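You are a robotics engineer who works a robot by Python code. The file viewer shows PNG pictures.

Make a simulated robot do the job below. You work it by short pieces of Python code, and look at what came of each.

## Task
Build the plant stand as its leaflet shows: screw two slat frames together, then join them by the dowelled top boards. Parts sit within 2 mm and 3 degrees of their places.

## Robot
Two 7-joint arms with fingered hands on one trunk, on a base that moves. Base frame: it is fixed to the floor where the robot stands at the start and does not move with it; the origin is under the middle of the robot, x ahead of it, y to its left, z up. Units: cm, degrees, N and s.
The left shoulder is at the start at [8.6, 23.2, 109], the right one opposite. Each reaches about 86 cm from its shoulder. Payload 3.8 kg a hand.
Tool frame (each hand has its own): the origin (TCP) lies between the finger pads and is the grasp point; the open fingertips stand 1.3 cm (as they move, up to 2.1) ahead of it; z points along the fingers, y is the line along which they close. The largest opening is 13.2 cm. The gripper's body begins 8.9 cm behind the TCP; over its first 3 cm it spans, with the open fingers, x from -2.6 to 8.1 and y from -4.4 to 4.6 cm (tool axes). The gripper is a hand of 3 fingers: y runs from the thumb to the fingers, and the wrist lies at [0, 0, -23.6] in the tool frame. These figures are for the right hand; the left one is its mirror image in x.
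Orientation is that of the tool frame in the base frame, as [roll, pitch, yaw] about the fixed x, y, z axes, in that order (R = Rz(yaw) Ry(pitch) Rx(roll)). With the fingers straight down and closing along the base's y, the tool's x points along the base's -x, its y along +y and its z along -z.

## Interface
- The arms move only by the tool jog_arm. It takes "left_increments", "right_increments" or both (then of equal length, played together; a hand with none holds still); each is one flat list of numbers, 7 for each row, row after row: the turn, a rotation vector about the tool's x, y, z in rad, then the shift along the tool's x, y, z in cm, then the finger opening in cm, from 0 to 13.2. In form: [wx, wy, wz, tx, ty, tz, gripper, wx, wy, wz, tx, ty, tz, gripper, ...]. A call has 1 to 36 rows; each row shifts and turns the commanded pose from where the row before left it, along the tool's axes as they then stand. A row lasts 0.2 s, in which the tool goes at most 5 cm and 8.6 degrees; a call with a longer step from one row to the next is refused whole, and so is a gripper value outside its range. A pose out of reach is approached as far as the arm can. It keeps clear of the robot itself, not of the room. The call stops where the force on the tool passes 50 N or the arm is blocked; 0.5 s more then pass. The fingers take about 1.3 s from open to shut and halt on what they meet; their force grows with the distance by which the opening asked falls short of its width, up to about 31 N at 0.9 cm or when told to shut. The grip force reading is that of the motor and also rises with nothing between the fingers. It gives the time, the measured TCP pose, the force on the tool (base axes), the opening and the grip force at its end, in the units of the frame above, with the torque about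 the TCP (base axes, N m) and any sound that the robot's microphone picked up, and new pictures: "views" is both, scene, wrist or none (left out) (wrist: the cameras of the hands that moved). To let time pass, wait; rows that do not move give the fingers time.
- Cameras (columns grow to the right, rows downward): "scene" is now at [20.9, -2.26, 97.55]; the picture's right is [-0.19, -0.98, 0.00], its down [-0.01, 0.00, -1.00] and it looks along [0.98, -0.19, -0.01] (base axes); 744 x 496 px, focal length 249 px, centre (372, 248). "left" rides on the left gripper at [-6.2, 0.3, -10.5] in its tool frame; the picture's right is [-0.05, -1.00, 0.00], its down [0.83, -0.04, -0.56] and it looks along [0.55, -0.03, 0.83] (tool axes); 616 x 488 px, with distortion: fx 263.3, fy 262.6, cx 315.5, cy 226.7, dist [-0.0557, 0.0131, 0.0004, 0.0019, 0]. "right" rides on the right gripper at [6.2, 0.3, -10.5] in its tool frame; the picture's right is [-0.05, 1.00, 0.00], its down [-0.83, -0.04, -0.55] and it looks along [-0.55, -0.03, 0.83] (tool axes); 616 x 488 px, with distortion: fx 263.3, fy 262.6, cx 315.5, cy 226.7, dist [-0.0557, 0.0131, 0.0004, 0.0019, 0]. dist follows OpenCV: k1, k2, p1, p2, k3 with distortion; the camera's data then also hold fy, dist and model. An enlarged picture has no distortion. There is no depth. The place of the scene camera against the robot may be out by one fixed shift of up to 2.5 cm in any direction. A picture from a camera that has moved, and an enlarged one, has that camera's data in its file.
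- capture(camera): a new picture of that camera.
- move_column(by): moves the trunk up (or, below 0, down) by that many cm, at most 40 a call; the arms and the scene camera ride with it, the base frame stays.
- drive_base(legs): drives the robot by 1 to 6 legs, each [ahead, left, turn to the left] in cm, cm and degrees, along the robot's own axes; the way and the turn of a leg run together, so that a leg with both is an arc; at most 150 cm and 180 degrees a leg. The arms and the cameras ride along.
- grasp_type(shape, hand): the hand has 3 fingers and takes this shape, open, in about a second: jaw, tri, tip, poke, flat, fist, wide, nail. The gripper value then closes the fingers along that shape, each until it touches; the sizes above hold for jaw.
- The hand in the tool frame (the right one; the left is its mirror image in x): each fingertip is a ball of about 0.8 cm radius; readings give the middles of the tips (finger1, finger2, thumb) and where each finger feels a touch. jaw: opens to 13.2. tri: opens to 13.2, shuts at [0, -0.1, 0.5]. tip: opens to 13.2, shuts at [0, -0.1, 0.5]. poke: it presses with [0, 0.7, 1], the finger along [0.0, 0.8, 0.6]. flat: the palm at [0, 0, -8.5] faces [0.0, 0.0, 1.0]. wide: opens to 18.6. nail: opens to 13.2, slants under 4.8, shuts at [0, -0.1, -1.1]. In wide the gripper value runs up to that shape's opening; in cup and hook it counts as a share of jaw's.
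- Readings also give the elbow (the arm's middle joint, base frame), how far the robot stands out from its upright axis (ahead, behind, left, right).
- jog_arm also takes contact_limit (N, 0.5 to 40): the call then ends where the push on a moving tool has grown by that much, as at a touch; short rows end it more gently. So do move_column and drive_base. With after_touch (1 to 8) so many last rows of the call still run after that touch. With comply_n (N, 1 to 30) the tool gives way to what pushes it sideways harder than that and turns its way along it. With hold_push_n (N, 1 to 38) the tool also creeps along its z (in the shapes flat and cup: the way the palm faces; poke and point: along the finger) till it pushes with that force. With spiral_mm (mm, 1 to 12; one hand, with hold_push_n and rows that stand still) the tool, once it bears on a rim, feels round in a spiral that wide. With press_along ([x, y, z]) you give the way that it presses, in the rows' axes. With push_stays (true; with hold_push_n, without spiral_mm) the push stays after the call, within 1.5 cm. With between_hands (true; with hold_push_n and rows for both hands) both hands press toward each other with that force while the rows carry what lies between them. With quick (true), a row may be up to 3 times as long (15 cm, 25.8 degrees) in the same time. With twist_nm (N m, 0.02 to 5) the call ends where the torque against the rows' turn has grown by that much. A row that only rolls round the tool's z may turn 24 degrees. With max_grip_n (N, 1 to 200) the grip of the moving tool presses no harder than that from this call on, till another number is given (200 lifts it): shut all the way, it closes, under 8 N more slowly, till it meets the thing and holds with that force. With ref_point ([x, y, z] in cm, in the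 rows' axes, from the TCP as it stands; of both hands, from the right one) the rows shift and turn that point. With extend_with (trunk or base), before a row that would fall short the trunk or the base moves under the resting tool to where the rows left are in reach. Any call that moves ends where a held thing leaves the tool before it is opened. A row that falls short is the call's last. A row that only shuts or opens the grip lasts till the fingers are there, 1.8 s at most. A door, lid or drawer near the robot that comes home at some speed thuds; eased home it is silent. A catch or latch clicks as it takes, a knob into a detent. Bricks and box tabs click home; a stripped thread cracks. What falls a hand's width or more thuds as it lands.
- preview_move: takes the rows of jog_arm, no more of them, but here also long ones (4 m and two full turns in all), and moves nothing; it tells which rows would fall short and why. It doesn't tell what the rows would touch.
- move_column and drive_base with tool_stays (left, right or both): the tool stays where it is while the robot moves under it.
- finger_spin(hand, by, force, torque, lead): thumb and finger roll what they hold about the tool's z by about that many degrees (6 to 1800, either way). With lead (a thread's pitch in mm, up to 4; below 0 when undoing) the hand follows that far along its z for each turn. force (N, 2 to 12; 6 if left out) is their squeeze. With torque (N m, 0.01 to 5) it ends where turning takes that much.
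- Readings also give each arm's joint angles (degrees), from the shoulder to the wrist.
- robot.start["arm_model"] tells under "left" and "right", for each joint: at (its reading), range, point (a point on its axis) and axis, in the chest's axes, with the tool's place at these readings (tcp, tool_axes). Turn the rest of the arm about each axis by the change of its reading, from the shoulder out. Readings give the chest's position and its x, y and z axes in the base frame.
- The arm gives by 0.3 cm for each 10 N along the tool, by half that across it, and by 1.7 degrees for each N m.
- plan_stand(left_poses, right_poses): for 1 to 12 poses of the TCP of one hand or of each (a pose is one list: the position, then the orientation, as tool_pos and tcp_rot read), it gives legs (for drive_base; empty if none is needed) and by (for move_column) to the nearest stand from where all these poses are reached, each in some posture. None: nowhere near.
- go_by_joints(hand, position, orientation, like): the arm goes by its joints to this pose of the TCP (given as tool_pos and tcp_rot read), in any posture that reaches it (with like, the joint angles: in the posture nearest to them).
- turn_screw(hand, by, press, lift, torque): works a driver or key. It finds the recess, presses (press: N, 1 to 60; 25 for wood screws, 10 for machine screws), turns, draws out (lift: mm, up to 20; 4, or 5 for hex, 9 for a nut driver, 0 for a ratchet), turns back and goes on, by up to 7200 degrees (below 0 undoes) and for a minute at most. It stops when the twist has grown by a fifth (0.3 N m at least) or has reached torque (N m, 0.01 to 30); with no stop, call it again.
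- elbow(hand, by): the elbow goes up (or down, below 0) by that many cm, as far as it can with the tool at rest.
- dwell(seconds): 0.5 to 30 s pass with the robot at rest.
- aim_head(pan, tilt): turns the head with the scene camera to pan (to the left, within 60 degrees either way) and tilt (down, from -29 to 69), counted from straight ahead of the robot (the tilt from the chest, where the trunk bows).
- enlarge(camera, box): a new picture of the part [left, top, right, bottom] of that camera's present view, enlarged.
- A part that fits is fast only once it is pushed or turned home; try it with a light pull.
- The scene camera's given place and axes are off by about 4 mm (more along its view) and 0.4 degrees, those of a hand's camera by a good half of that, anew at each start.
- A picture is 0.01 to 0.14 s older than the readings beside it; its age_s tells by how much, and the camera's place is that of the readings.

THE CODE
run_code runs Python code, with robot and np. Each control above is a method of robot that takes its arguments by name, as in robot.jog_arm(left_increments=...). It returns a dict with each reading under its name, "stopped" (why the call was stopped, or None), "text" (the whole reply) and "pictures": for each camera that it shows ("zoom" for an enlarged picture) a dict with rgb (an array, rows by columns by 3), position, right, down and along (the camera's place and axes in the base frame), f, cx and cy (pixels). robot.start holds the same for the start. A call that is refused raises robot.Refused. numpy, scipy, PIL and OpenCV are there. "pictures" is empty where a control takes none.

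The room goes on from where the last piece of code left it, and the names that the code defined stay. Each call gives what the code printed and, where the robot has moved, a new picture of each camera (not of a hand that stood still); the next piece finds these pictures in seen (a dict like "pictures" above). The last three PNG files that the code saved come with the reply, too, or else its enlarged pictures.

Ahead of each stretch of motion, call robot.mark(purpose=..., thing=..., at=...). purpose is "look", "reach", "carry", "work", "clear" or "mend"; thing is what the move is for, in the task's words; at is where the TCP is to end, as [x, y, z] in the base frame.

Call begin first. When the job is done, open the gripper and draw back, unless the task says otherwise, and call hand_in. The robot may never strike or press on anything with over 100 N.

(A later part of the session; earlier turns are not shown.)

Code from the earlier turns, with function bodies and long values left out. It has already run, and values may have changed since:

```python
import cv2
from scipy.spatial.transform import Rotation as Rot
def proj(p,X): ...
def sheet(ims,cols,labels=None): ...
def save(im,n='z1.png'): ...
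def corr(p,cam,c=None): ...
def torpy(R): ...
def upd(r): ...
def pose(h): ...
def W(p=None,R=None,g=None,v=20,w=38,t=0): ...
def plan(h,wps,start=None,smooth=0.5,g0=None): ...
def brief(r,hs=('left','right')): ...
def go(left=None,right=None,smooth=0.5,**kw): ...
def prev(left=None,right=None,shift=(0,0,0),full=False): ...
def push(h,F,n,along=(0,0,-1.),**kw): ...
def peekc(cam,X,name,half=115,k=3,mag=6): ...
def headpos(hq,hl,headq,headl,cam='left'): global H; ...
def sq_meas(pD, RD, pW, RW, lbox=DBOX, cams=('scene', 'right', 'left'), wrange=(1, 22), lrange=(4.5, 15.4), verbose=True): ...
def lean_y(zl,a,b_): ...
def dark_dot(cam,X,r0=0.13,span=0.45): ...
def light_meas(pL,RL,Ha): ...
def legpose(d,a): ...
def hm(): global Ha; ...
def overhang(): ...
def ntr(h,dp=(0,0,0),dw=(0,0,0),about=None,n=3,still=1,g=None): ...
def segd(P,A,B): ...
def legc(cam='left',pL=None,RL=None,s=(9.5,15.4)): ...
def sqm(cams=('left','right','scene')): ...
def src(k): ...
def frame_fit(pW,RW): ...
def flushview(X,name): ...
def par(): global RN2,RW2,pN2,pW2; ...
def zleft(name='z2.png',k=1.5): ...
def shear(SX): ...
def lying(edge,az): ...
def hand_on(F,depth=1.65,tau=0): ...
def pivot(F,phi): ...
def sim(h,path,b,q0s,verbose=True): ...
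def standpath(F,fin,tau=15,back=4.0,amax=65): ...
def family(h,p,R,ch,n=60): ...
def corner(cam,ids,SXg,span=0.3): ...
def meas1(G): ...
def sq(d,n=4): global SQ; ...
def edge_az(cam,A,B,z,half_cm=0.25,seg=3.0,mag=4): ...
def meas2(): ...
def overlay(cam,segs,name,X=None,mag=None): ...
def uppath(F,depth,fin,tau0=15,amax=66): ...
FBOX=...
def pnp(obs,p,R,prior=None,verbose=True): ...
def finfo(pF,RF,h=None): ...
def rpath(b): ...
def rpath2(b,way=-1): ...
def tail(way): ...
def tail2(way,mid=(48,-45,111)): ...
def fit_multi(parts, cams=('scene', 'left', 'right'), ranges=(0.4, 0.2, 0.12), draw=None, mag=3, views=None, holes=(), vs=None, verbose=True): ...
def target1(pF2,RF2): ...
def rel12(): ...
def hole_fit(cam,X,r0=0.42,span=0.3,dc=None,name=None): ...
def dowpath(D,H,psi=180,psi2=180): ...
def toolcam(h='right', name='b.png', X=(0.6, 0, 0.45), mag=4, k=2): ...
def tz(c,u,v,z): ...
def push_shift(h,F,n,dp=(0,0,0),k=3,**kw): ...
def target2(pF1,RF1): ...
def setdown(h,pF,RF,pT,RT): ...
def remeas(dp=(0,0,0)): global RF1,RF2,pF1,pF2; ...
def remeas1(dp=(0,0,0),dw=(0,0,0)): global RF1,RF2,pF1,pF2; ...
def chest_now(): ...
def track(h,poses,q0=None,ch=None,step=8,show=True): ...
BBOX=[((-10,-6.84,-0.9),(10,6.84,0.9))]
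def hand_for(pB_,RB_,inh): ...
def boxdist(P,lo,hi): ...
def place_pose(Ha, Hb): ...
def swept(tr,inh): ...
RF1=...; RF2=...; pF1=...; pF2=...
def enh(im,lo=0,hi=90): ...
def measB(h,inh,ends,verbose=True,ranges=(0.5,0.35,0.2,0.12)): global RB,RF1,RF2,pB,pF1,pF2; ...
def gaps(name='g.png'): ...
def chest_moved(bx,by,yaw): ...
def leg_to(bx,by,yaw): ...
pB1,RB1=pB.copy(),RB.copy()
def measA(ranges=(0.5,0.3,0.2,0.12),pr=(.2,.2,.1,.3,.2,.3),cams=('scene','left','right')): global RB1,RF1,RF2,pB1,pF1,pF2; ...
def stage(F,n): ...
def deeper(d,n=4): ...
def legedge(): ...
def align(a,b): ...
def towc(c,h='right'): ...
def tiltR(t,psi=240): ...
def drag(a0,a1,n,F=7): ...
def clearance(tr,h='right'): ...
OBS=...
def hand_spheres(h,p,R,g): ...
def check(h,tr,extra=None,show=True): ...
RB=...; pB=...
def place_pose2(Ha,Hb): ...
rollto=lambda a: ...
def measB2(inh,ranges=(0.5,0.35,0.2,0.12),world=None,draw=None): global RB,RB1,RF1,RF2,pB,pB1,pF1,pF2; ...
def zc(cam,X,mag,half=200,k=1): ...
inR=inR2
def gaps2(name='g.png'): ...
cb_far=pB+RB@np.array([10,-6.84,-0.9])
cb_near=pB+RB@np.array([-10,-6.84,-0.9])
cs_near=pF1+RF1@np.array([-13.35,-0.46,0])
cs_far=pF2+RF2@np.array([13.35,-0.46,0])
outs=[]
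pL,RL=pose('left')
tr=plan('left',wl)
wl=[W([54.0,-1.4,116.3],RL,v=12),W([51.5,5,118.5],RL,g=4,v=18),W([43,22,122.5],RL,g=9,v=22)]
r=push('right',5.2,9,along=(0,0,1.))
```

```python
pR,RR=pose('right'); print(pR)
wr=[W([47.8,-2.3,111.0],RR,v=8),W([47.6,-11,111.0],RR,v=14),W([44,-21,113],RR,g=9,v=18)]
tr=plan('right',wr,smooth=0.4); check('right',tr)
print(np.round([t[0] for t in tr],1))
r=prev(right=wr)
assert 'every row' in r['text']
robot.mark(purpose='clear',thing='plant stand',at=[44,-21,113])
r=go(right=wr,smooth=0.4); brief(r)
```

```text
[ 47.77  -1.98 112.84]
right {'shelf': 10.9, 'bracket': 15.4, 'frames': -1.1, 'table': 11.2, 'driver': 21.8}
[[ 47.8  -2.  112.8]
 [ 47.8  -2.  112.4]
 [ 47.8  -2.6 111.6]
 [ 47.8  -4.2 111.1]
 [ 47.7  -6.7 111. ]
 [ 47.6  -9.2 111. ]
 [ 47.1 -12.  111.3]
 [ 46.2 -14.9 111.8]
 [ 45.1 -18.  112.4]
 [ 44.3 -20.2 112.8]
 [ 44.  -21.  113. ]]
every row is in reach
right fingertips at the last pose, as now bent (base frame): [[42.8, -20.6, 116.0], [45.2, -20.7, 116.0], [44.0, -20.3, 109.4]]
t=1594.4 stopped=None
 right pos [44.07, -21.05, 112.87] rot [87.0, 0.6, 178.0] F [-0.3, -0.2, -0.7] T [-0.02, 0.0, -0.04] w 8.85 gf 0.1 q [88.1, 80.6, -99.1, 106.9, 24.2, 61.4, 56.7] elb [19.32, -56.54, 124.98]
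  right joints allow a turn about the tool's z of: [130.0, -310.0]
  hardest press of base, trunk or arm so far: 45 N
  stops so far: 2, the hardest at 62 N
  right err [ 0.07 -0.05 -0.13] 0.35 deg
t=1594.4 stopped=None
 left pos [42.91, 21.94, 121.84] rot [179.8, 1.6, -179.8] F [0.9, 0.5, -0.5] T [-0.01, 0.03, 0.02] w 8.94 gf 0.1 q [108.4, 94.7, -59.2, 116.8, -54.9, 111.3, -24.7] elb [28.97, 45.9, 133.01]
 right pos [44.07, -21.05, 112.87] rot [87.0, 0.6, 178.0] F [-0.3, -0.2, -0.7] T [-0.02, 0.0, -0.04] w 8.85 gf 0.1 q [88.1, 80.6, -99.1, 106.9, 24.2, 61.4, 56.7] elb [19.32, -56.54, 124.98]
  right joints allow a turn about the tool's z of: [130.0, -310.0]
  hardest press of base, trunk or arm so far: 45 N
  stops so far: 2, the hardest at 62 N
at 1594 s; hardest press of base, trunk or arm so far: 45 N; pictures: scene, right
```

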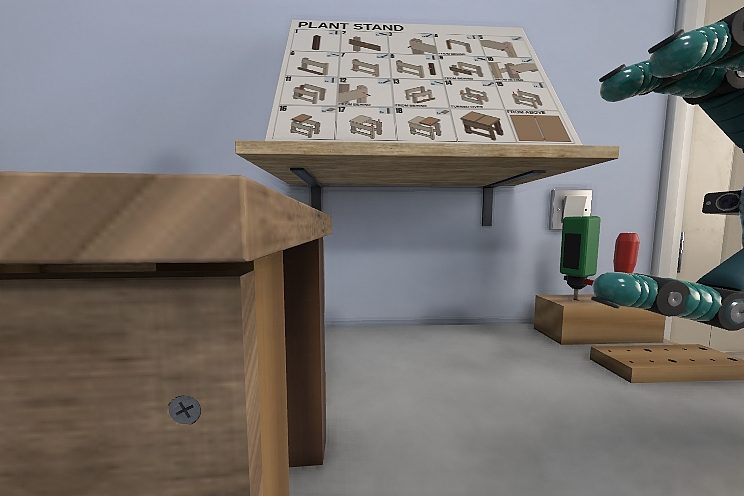

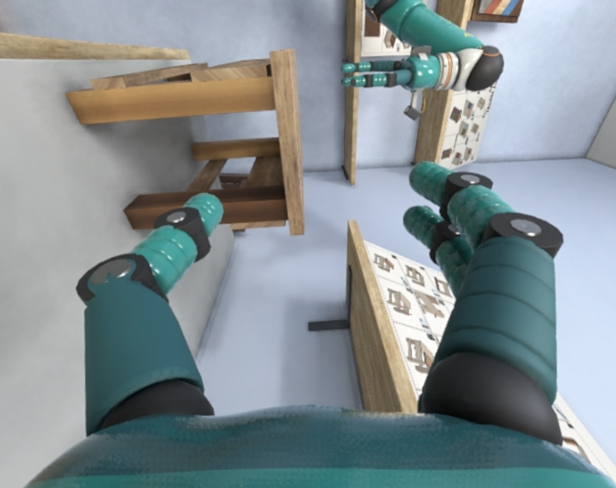

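```python
z=robot.enlarge(camera='scene',box=[390,75,590,150])['pictures']['zoom']; save(z['rgb'],'l1.png')
z=robot.enlarge(camera='scene',box=[260,75,460,150])['pictures']['zoom']; save(z['rgb'],'l2.png')
D_,Hh,_=measB2(inR,world=(pB,RB),ranges=(0.35,0.2,0.12))
print(pF1,torpy(RF1),pF2,torpy(RF2),pB1,pB)
z=robot.enlarge(camera='right',box=[50,30,330,250])['pictures']['zoom']; save(np.ascontiguousarray(np.rot90(z['rgb'])),'r.png')
```

```text
{('scene', 0): (82, 0.005), ('scene', 1): (135, 0.022), ('scene', 3): (66, 0.009), ('left', 2): (69, 0.007), ('left', 3): (64, 0.01), ('right', 0): (313, 0.01), ('right', 1): (260, 0.018), ('right', 2): (36, 0.009), ('right', 3): (119, 0.019)} view corr [[-0.09, -0.07, -0.01, -0.07, 0.0, -0.02], [0.2, 0.2, -0.07, -0.09, -0.37, -0.11], [0.19, 0.19, -0.09, 0.25, -0.08, 0.01]]
dowels [[41.24, -2.08, 109.93], [54.29, -2.29, 109.97]] spacing 13.05 
hole - dowel [array([0.02, 0.07, 0.18]), array([-0.04,  0.04,  0.11])] board rpy [ 0.959  0.182 -1.074] B1 [ 47.803  16.609 110.919] [ -0.228  -0.009 179.132]
[ 39.358   9.72  109.457] [-179.988   -0.111   89.612] [ 56.319   9.485 109.461] [179.968  -0.028 -90.343] [ 47.803  16.609 110.919] [ 47.845   2.496 111.072]
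at 1594 s; hardest press of base, trunk or arm so far: 45 N; pictures: l1.png, l2.png, r.png
```

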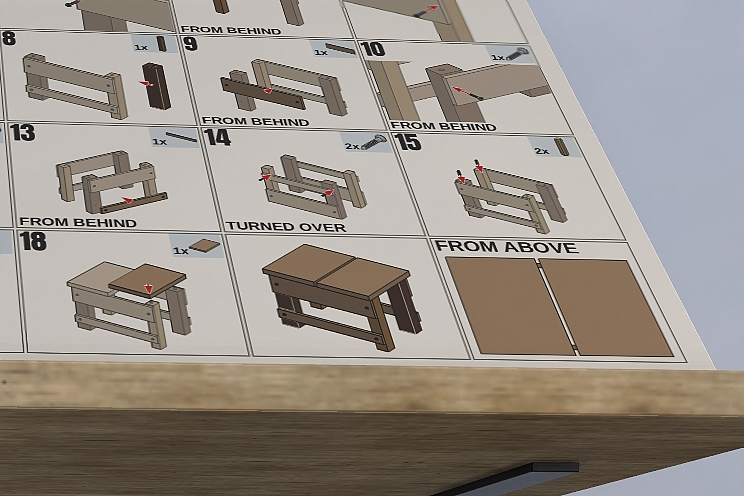

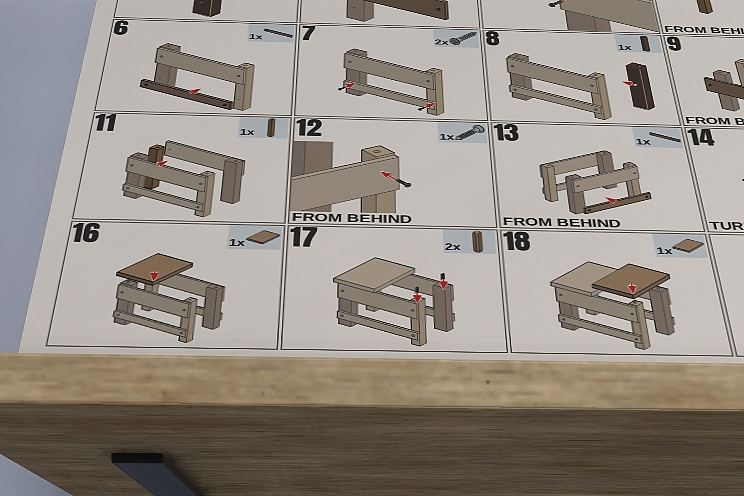

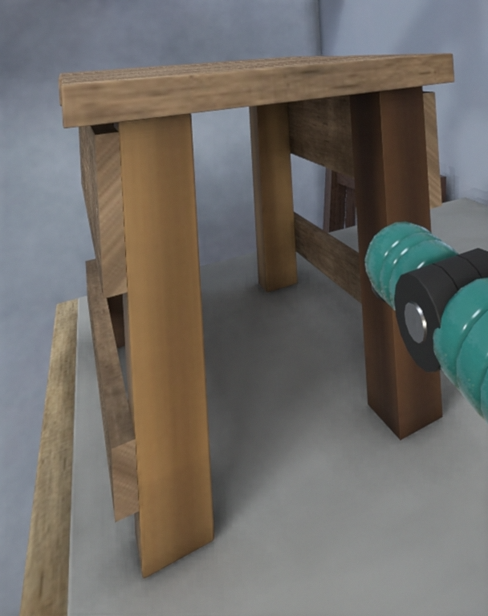

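```python
outs=[]
for cb,cs,mag,k in((cb_near,cs_near,4,2),(cb_far,cs_far,6,4)):
    z=peekc('scene',(cb+cs)/2,None,half=400//k,k=k,mag=mag); c=corr(z,'scene'); im=enh(z['rgb'],0,200).copy()
    for X in(cb,cs):
        for dz,col in((0,(255,0,0)),(-0.1,(0,255,0)),(0.1,(0,0,255))):
            u,v=proj(c,X+[0,0,dz])[0]; cv2.circle(im,(int(round(u)),int(round(v))),2,col,-1)
        print(proj(c,X)[0], proj(c,X+[0,0,.1])[0]-proj(c,X)[0])
    outs.append(im)
save(sheet(outs,2),'g.png')
z=robot.enlarge(camera='scene',box=[0,150,300,350])['pictures']['zoom']; save(enh(z['rgb'],0,180),'l1.png'); print(z['position'],z['along'],z['right'])
```

```text
[430.383 303.009] [ -1.689 -38.005]
[378.444 484.153] [ -1.518 -32.21 ]
[492.027 328.221] [ -0.323 -23.882]
[313.664 478.551] [ -0.404 -24.973]
[ 30.39  -6.27 110.74] [ 0.992 -0.087 -0.087] [-0.087 -0.996  0.   ]
at 1594 s; hardest press of base, trunk or arm so far: 45 N; pictures: g.png, l1.png
```

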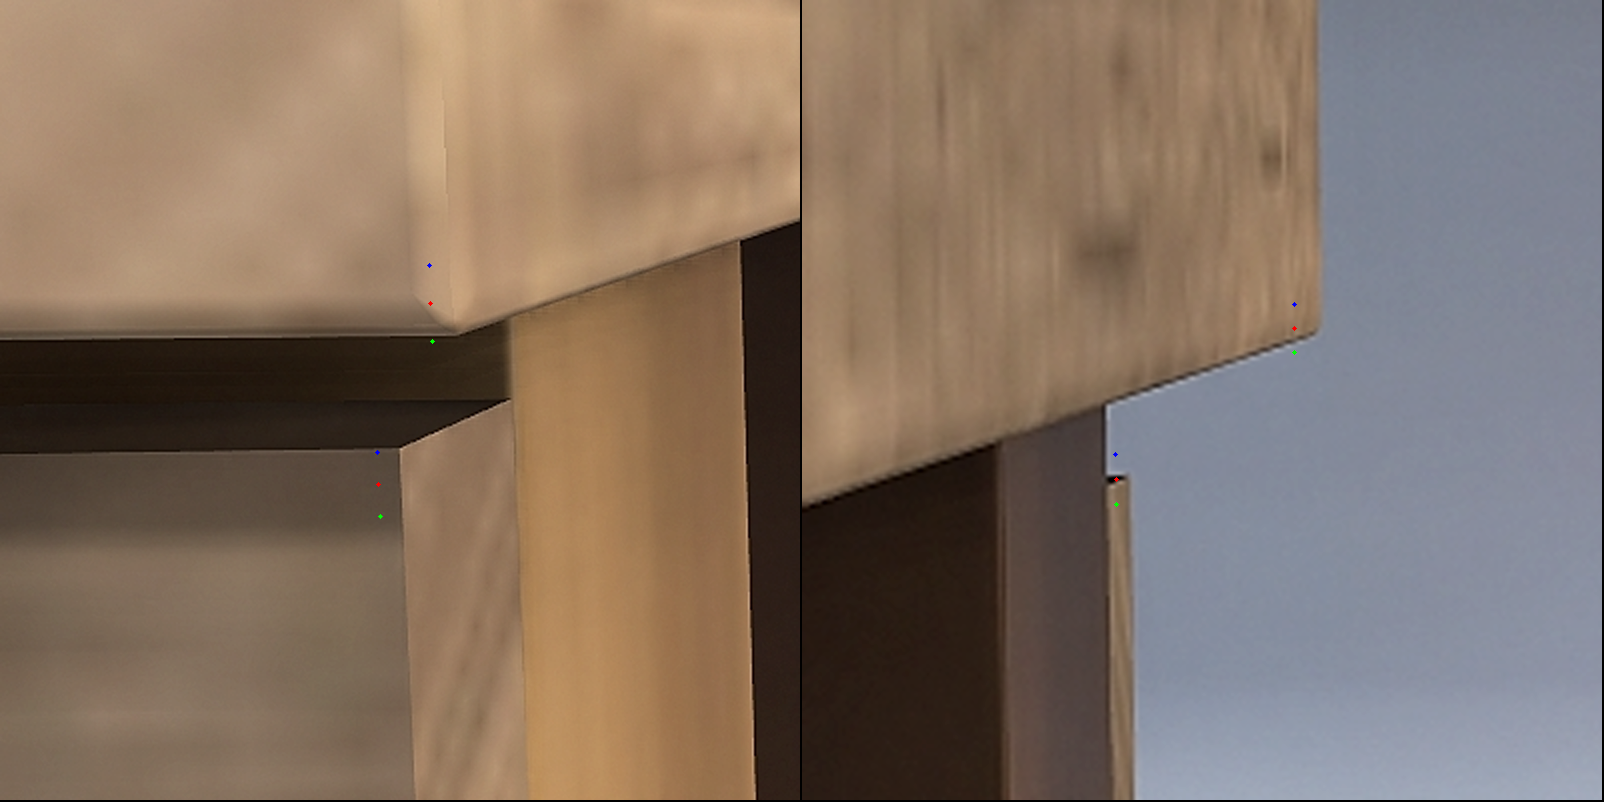

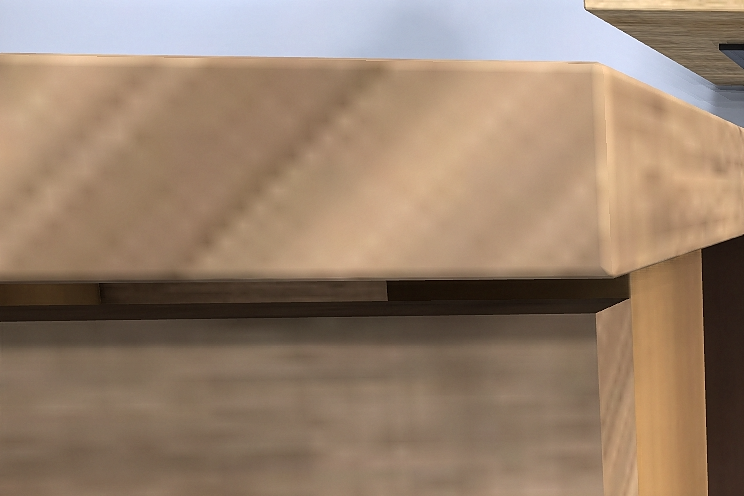

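```python
pL,_=pose('left')
robot.mark(purpose='clear',thing='plant stand',at=(pL+np.array([-14.8,2.5,0])).round(1).tolist())
r=upd(robot.drive_base(legs=[[-15,0,0]])); brief(r)
robot.mark(purpose='look',thing='plant stand',at=pose('left')[0].round(1).tolist())
r=upd(robot.aim_head(pan=30,tilt=15))
```

```text
t=1596.4 stopped=None
 left pos [28.35, 24.42, 121.87] rot [179.8, 1.6, -179.7] F [0.3, 0.3, 0.7] T [0.0, 0.01, 0.02] w 8.94 gf 0.0 q [108.4, 94.7, -59.2, 116.8, -54.9, 111.3, -24.7] elb [14.12, 48.36, 132.7]
 right pos [29.38, -18.51, 112.84] rot [87.0, 0.6, 178.1] F [-0.5, -0.1, 0.4] T [-0.02, -0.01, 0.03] w 8.85 gf 0.1 q [88.1, 80.7, -99.1, 107.0, 24.2, 61.4, 56.7] elb [4.33, -53.63, 124.8]
  hardest press of base, trunk or arm so far: 45 N
  stops so far: 2, the hardest at 62 N
at 1598 s; hardest press of base, trunk or arm so far: 45 N; pictures: scene, right, left
```

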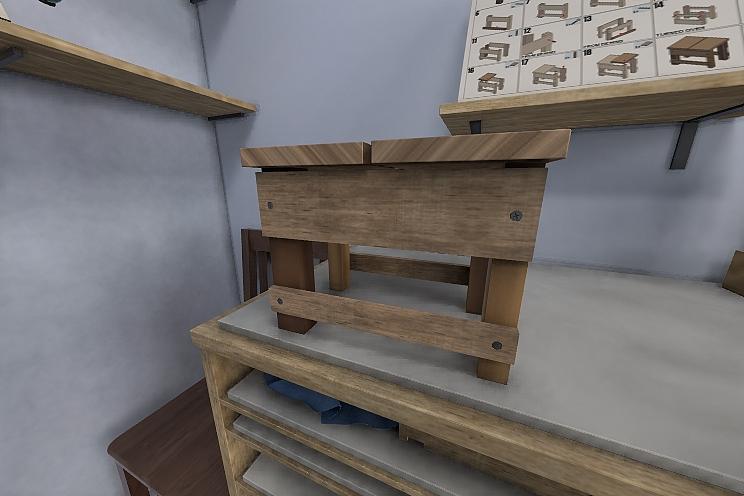

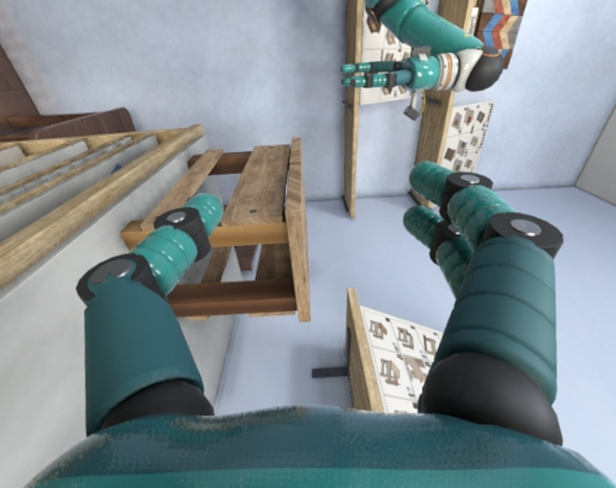

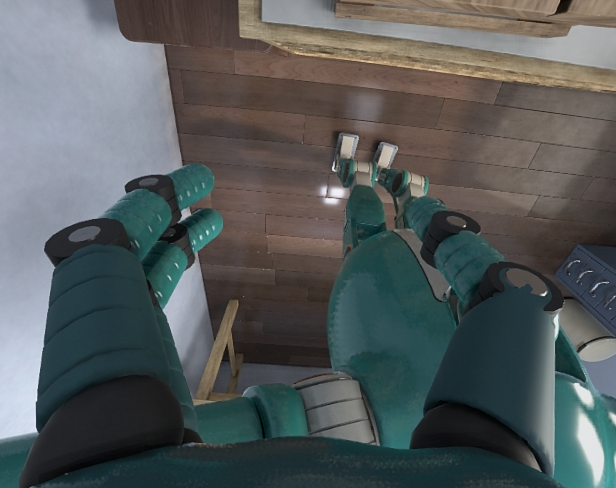

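```python
z=robot.enlarge(camera='scene',box=[225,110,585,350])['pictures']['zoom']; save(enh(z['rgb'],0,190),'l1.png')
a=robot.enlarge(camera='scene',box=[305,115,425,195])['pictures']['zoom']['rgb']
b=robot.enlarge(camera='scene',box=[225,125,345,205])['pictures']['zoom']['rgb']
c=robot.enlarge(camera='scene',box=[460,115,580,195])['pictures']['zoom']['rgb']
d=robot.enlarge(camera='scene',box=[440,310,560,390])['pictures']['zoom']['rgb']
save(sheet([enh(i,0,190) for i in (b,a,c,d)],2),'g.png')
pB=np.array([47.85,2.48,110.93]); RB=Rot.from_euler('z',-0.9,degrees=True).as_matrix()
pr=(.4,.4,.2,.4,.4,.6)
res=fit_multi([[FBOX,pF1,RF1,pr],[FBOX,pF2,RF2,pr],[BBOX,pB1,RB1,pr],[BBOX,pB,RB,pr]],ranges=(0.7,0.5,0.35,0.2,0.12))
for p_,R_ in res: print(p_,torpy(R_))
```

```text
{('scene', 0): (417, 0.009), ('scene', 1): (190, 0.021), ('scene', 2): (81, 0.028), ('scene', 3): (67, 0.022), ('left', 0): (199, 0.008), ('left', 2): (49, 0.031), ('left', 3): (16, 0.025), ('right', 0): (349, 0.019), ('right', 1): (178, 0.016), ('right', 2): (49, 0.034), ('right', 3): (135, 0.022)} view corr [[-0.04, 0.02, 0.05, 0.11, -0.04, -0.01], [0.02, -0.06, 0.05, -0.49, -0.1, 0.04], [0.1, -0.02, -0.07, 0.09, -0.13, 0.07]]
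[ 39.383   9.713 109.549] [-179.873   -0.013   89.504]
[ 56.188   9.444 109.578] [-179.927    0.027  -90.547]
[ 47.664  15.946 110.878] [ -0.198  -0.111 179.238]
[ 47.619   2.472 110.91 ] [-0.105  0.112 -0.86 ]
at 1598 s; hardest press of base, trunk or arm so far: 45 N; pictures: l1.png, g.png
```

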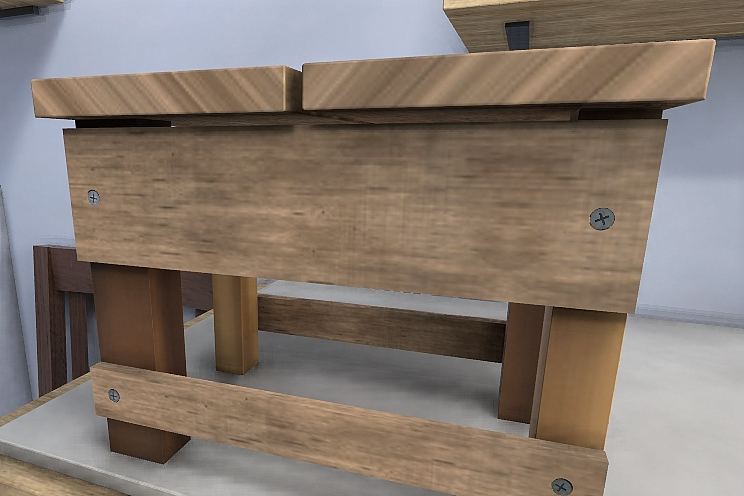

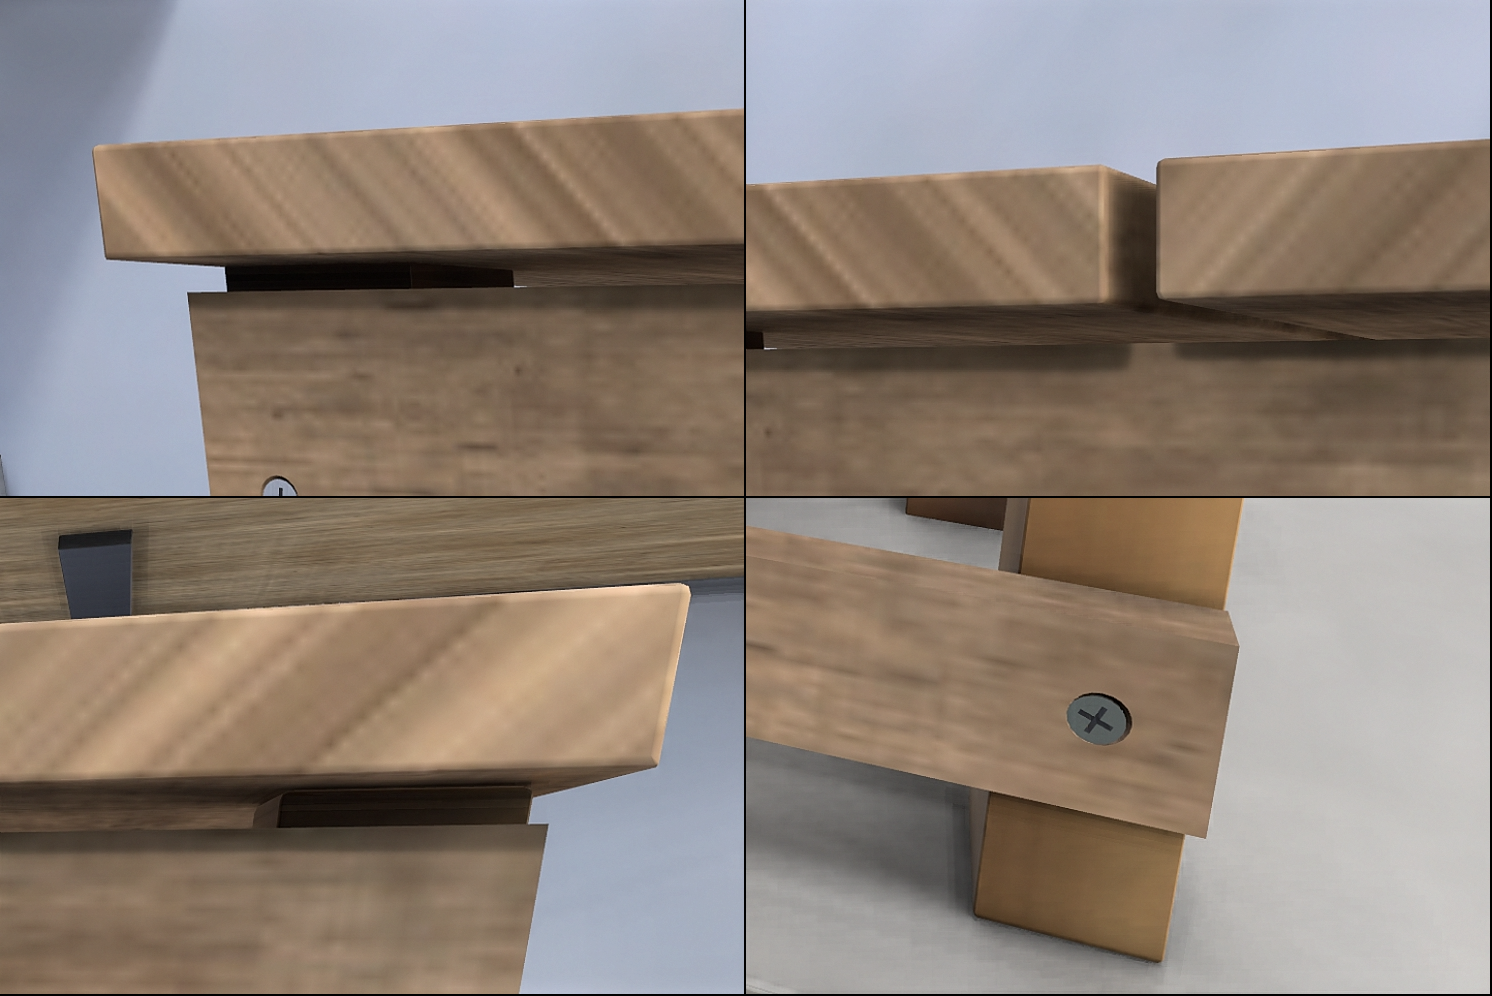

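Request:
hand_in()

```text
Handed in.
```

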